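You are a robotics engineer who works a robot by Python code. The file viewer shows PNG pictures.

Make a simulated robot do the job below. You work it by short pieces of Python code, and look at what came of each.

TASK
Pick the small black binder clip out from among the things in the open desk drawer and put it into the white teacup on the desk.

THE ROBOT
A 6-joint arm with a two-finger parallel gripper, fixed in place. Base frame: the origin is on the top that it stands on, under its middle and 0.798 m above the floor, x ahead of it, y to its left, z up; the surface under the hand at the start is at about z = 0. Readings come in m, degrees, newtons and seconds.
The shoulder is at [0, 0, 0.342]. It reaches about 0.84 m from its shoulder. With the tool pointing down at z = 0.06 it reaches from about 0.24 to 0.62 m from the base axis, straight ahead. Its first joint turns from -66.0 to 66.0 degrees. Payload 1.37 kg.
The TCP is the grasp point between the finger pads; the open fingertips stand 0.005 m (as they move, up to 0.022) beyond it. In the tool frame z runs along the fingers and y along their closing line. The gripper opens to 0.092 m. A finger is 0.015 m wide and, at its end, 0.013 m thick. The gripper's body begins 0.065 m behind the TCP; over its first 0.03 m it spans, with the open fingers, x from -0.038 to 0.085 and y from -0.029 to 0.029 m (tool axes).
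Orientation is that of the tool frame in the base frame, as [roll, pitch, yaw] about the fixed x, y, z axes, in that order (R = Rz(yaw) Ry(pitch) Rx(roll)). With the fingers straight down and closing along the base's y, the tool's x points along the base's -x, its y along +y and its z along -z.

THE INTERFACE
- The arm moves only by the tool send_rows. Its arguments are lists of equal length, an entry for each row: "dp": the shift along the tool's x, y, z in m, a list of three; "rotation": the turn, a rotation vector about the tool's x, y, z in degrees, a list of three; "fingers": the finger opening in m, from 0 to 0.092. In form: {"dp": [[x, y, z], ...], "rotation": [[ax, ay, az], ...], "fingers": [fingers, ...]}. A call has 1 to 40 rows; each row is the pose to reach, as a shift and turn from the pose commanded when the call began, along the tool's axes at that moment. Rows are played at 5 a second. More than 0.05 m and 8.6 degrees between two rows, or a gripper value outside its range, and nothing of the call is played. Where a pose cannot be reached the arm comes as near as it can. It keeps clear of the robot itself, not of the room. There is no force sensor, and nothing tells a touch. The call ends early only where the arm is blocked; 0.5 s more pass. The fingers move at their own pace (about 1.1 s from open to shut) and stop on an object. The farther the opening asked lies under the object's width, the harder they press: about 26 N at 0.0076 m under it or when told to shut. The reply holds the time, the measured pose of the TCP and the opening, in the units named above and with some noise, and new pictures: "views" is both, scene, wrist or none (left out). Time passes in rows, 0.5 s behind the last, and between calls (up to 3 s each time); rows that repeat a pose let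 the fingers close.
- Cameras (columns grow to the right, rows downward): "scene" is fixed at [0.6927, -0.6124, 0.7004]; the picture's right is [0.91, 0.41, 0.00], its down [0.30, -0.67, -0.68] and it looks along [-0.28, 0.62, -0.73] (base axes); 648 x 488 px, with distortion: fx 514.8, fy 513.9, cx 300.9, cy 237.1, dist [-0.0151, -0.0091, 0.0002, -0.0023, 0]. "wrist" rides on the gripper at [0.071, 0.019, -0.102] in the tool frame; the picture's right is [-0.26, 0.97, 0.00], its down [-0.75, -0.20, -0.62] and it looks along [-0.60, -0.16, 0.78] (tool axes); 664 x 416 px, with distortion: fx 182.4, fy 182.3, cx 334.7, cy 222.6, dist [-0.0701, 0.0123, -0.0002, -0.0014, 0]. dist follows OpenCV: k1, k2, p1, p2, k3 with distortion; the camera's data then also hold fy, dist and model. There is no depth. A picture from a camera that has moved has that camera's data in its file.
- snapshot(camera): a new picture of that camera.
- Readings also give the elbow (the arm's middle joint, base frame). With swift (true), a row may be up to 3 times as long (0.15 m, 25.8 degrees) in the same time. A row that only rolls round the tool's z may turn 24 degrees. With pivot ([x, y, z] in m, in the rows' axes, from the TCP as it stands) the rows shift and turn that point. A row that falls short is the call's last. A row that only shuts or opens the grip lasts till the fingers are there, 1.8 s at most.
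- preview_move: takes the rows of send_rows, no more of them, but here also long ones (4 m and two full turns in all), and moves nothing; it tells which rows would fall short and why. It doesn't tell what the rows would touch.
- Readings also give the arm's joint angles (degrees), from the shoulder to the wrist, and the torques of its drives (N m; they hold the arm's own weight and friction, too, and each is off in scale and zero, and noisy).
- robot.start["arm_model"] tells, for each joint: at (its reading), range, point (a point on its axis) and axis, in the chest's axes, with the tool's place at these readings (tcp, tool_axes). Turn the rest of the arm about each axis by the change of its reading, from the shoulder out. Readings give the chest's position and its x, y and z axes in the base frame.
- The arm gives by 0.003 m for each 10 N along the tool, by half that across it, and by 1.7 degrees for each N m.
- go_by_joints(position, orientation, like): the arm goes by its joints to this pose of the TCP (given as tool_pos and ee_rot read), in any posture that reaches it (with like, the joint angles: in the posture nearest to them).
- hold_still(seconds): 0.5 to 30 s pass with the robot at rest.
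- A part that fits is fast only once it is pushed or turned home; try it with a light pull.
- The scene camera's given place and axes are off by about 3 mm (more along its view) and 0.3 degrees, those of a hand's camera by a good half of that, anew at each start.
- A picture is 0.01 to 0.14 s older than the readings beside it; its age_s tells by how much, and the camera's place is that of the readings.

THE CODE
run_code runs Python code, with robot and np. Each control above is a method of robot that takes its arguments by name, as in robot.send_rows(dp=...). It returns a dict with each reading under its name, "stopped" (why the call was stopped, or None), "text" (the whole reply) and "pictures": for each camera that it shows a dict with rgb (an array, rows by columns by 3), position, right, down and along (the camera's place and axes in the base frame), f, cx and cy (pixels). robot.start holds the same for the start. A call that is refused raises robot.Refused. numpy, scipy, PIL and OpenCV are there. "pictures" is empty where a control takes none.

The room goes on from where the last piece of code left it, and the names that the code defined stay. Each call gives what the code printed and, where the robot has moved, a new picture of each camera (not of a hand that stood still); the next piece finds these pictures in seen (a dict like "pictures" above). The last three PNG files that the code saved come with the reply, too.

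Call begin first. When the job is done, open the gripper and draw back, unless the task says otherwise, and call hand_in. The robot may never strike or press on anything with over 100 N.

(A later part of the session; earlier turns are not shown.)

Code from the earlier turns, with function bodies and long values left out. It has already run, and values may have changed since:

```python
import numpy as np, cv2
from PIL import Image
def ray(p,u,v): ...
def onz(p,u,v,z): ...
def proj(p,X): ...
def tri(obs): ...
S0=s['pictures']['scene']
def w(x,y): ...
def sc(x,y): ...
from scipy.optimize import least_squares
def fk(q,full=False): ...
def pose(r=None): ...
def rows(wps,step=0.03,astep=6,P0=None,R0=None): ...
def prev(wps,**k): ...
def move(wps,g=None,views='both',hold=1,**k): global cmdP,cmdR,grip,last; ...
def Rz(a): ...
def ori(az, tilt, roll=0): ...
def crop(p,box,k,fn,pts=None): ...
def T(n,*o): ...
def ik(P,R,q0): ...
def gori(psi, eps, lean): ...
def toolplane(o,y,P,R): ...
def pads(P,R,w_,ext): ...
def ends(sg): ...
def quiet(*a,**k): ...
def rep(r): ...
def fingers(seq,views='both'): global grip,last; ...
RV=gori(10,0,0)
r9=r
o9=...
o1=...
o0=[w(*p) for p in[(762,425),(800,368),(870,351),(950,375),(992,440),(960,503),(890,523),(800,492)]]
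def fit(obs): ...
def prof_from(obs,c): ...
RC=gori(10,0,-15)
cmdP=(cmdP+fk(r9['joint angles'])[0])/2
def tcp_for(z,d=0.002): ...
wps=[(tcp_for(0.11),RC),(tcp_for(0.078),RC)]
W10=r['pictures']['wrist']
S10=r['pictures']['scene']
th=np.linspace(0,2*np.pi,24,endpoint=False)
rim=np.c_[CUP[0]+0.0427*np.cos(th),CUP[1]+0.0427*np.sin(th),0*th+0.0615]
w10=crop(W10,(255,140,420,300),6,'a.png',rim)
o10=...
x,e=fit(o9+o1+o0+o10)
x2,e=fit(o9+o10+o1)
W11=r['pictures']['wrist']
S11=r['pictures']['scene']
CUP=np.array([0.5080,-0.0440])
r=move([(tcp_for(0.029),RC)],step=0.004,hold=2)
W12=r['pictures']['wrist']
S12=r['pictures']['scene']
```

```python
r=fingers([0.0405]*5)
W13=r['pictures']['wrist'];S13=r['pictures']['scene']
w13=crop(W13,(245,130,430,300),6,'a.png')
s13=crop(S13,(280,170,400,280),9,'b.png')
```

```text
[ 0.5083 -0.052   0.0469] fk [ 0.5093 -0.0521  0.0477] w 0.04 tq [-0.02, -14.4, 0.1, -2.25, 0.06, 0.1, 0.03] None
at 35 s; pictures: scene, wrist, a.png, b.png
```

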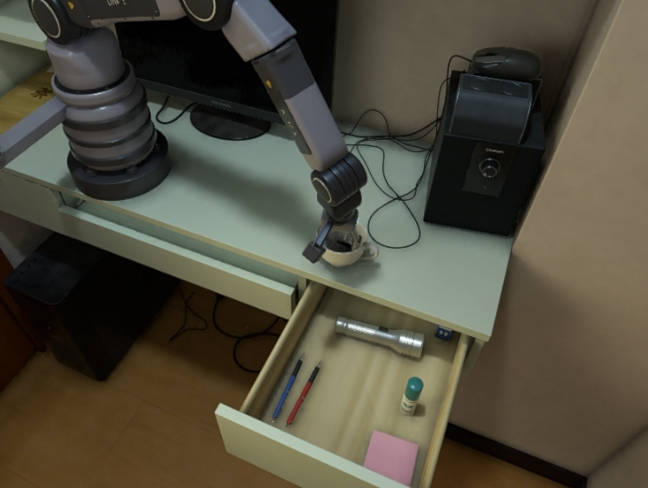

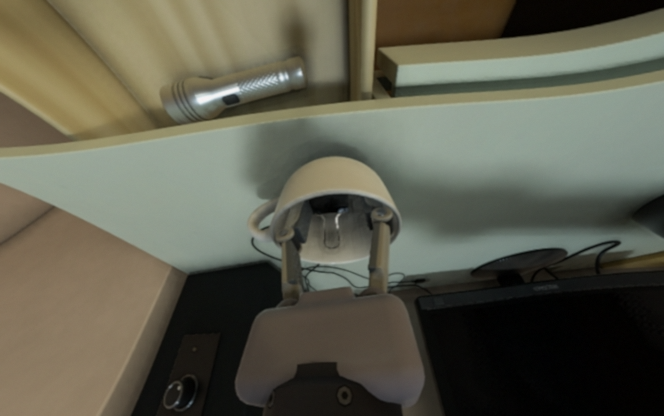

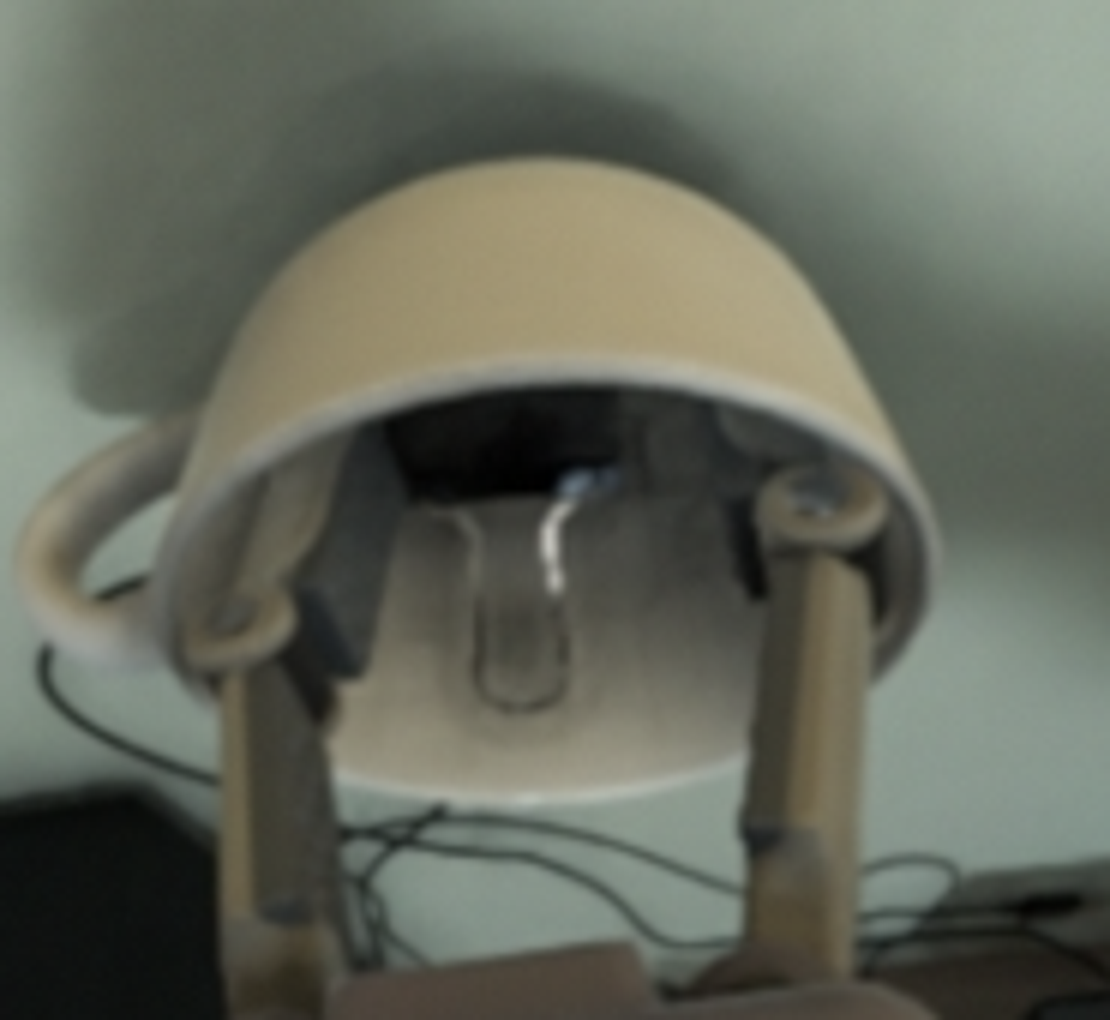

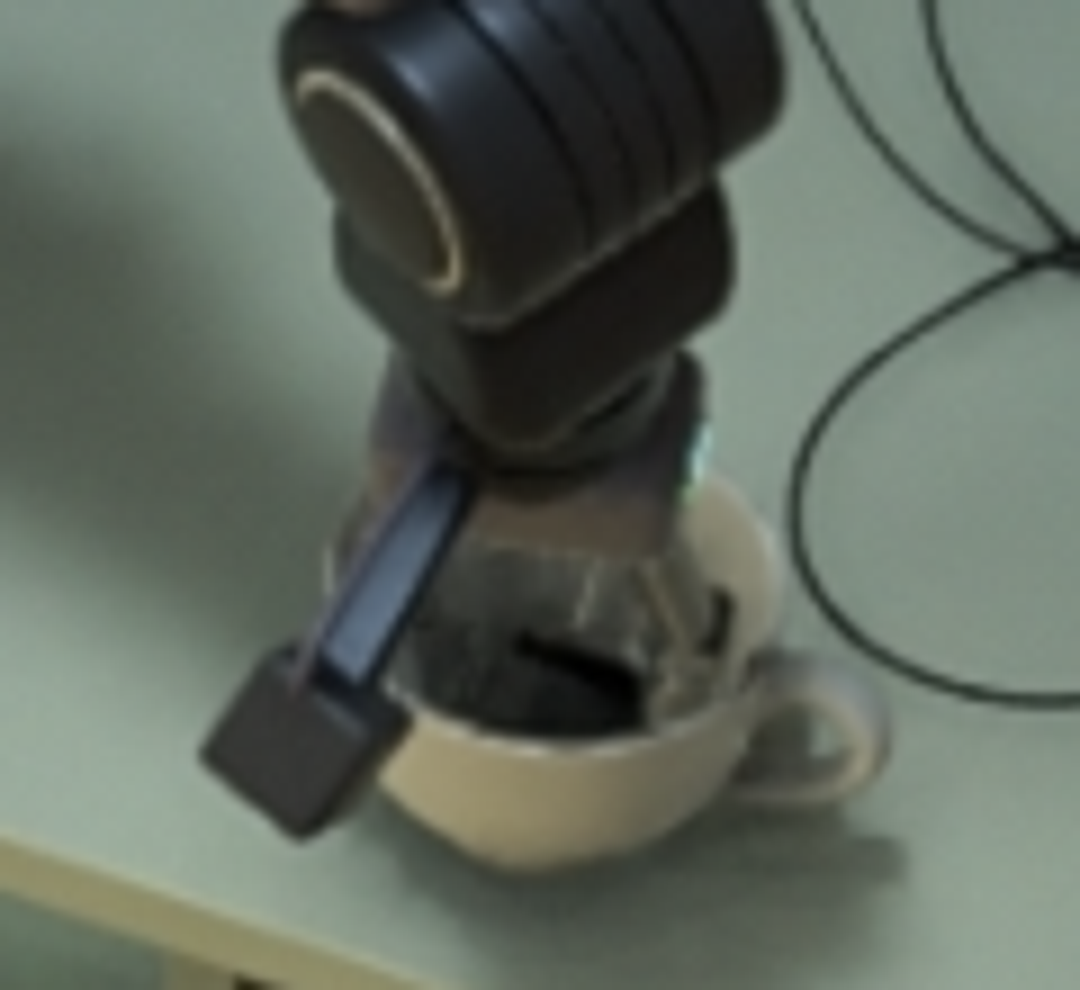

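```python
r=move([(tcp_for(0.06),RC),(tcp_for(0.11),RC)],step=0.007,hold=2)
W14=r['pictures']['wrist'];S14=r['pictures']['scene']
w14=crop(W14,(255,90,420,240),6,'a.png')
s14=crop(S14,(280,170,400,280),9,'b.png')
```

```text
time: 38.5
tool_pos: [0.5096, -0.0506, 0.1279]
ee_rot: [-179.5, 15.1, -79.9]
width: 0.04
joint angles: [11.2, 57.6, 0.0, 81.4, 19.3, 48.0, -125.1]
joint torques: [0.03, -13.73, 0.4, -2.75, 0.09, 0.09, 0.01]
elbow: [0.312, -0.0611, 0.5093]
joints allow a turn about the tool's z of: [290.0, -40.0]
chest position: [-0.001, -0.0006, 0.3421]
chest axes: [[1.0, 0.0, 0.0], [0.0, 1.0, 0.0], [0.0, 0.0, 1.0]]
at 39 s; pictures: scene, wrist, a.png, b.png
```

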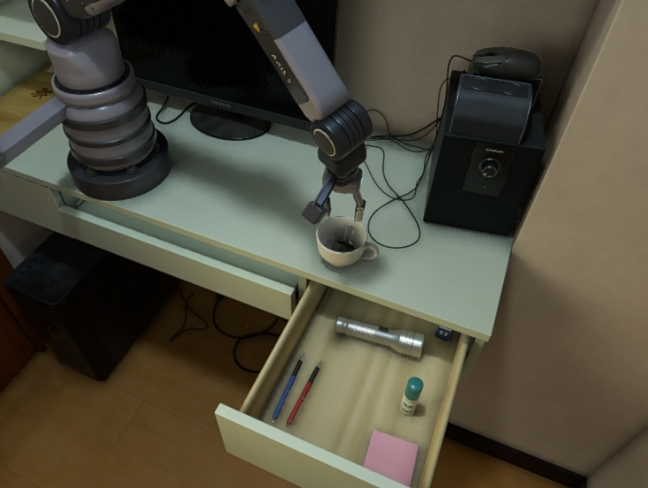

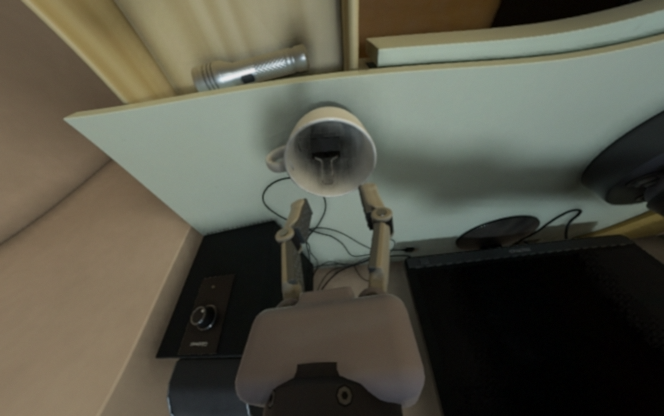

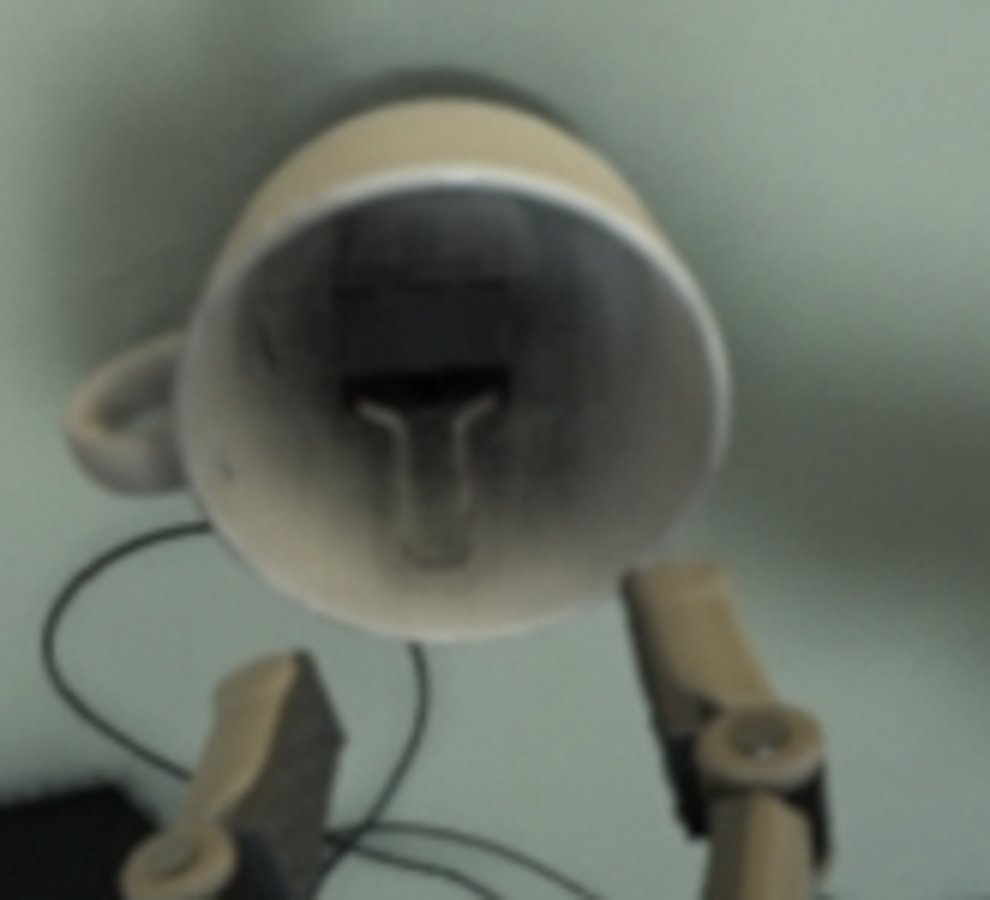

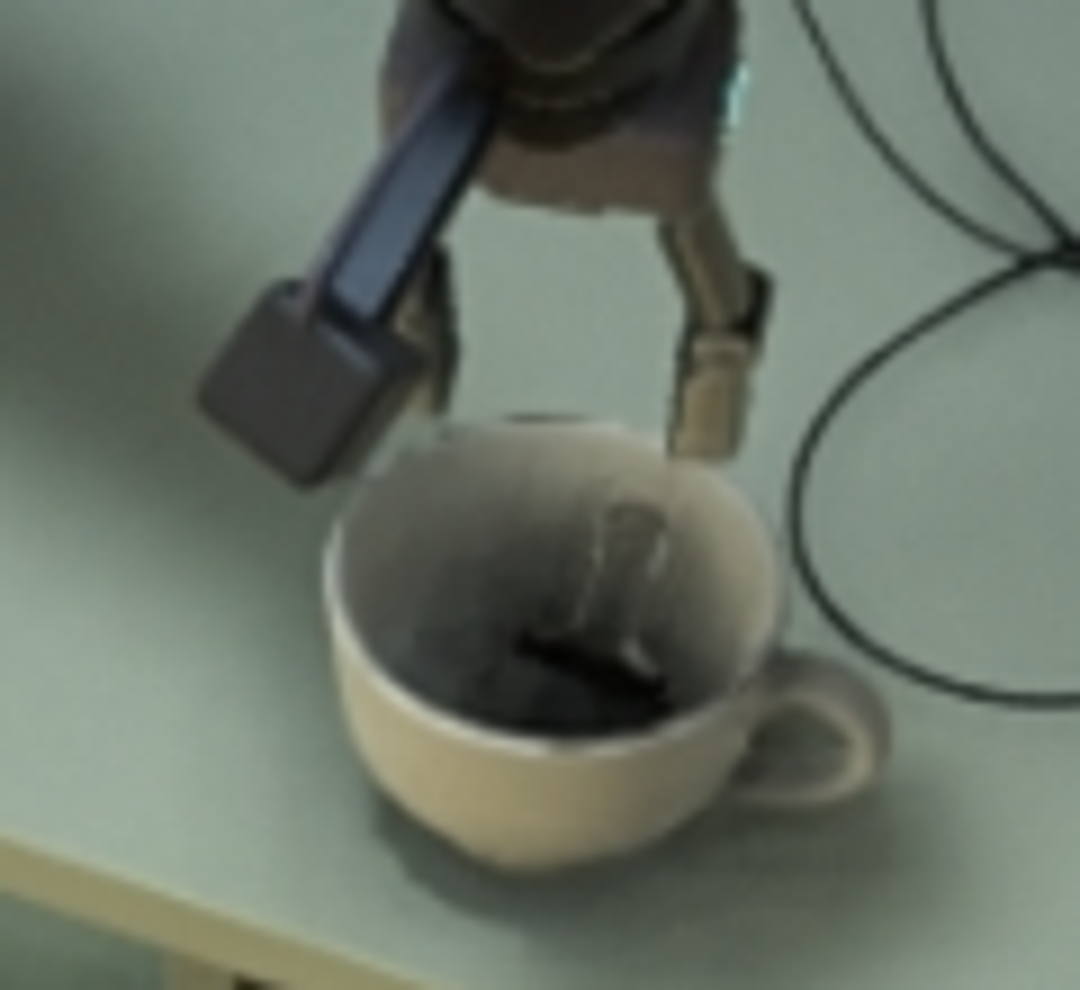

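```python
wps=[([0.49,-0.05,0.19],RV),([0.38,-0.02,0.28],RV)]
prev(wps)
r=move(wps,g=0.092,step=0.02,hold=3)
robot.hold_still(seconds=2)
SF=robot.snapshot(camera='scene')['pictures']['scene']
a=np.hstack([S0['rgb'][190:488,200:520],SF['rgb'][190:488,200:520]])
Image.fromarray(a).resize((1600,745),Image.BICUBIC).save('a.png')
d=np.abs(cv2.GaussianBlur(S0['rgb'],(3,3),0).astype(int)-cv2.GaussianBlur(SF['rgb'],(3,3),0)).max(2)
Image.fromarray(np.clip(d*4,0,255).astype(np.uint8)).resize((1296,976)).save('b.png')
```

```text
every row is in reach
time: 41.6
tool_pos: [0.3802, -0.0199, 0.2813]
ee_rot: [-179.6, 0.3, -80.1]
width: 0.0919
joint angles: [3.1, 22.6, 0.0, 114.7, 0.6, 42.4, -103.5]
joint torques: [0.15, -8.22, 0.18, -3.1, -0.02, 0.01, -0.01]
elbow: [0.1679, -0.011, 0.6626]
joints allow a turn about the tool's z of: [270.0, -70.0]
chest position: [-0.001, -0.0006, 0.3421]
chest axes: [[1.0, 0.0, 0.0], [0.0, 1.0, 0.0], [0.0, 0.0, 1.0]]
at 44 s; pictures: scene, wrist, a.png, b.png
```

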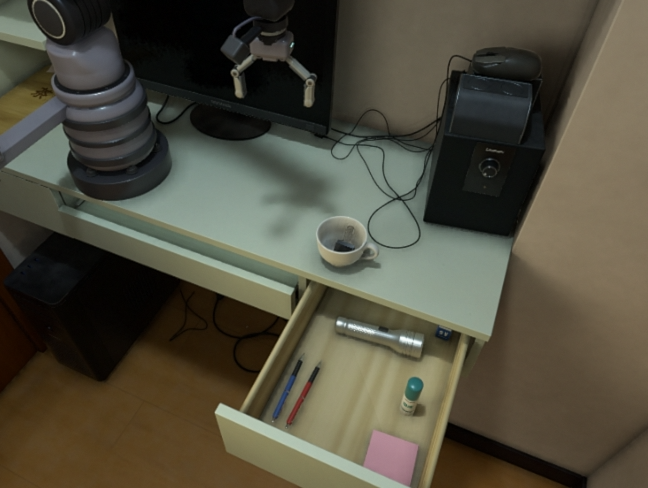

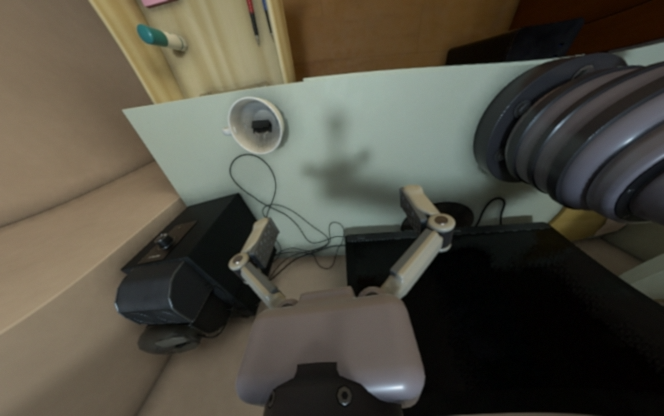

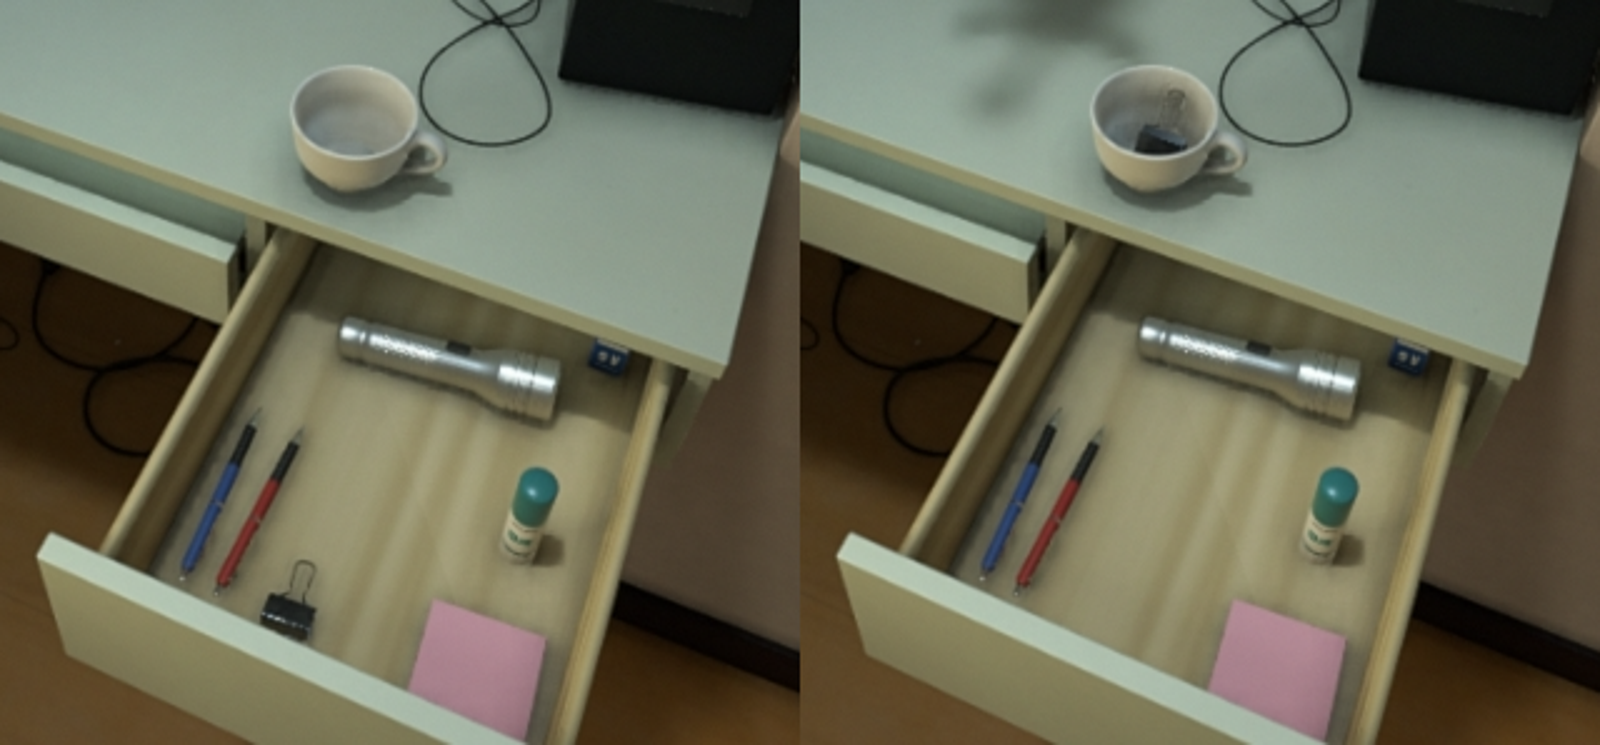

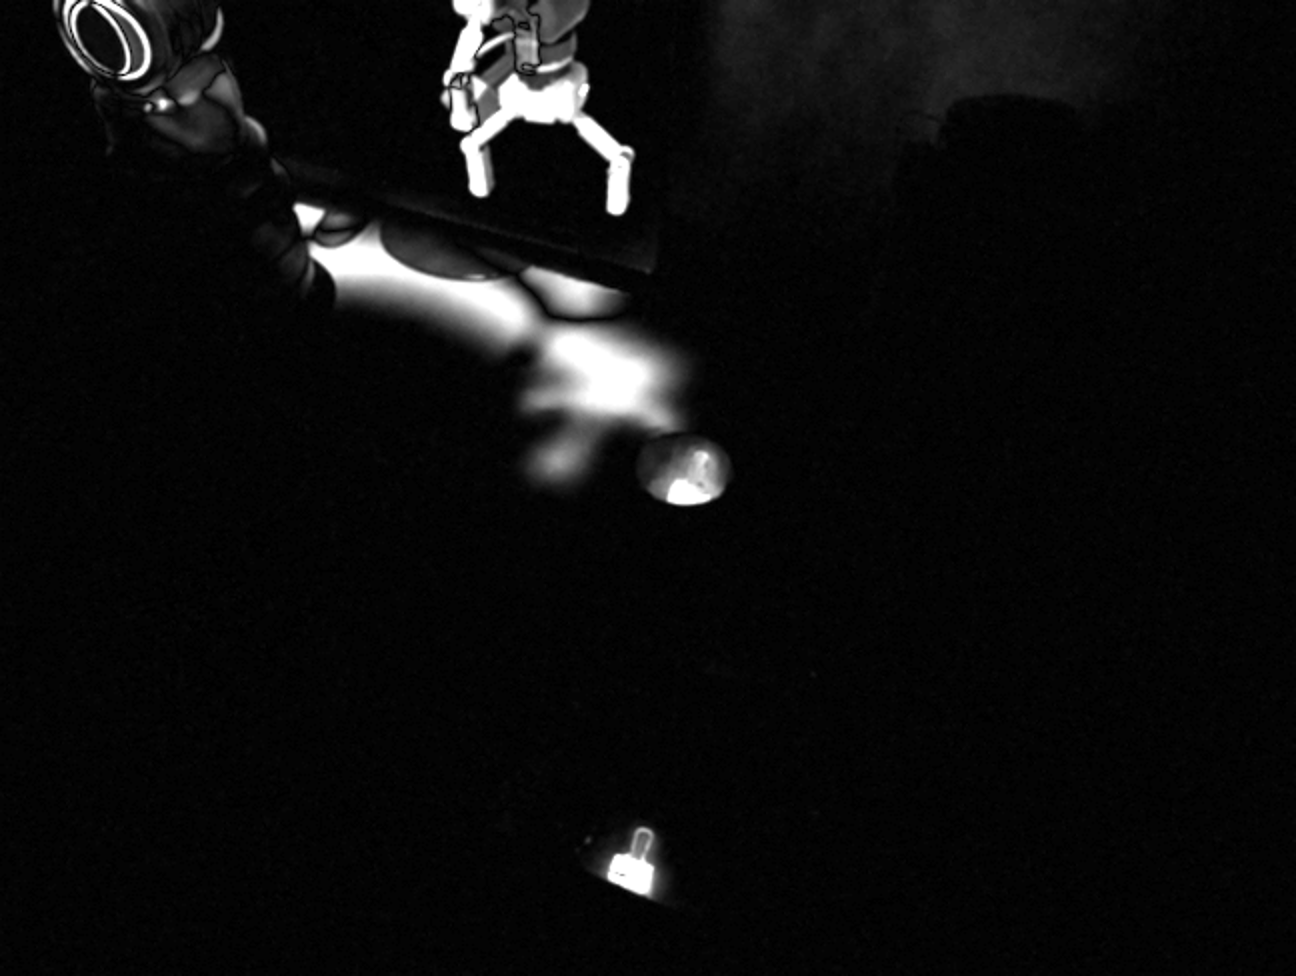

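Request:
hand_in()

```text
Handed in.
```

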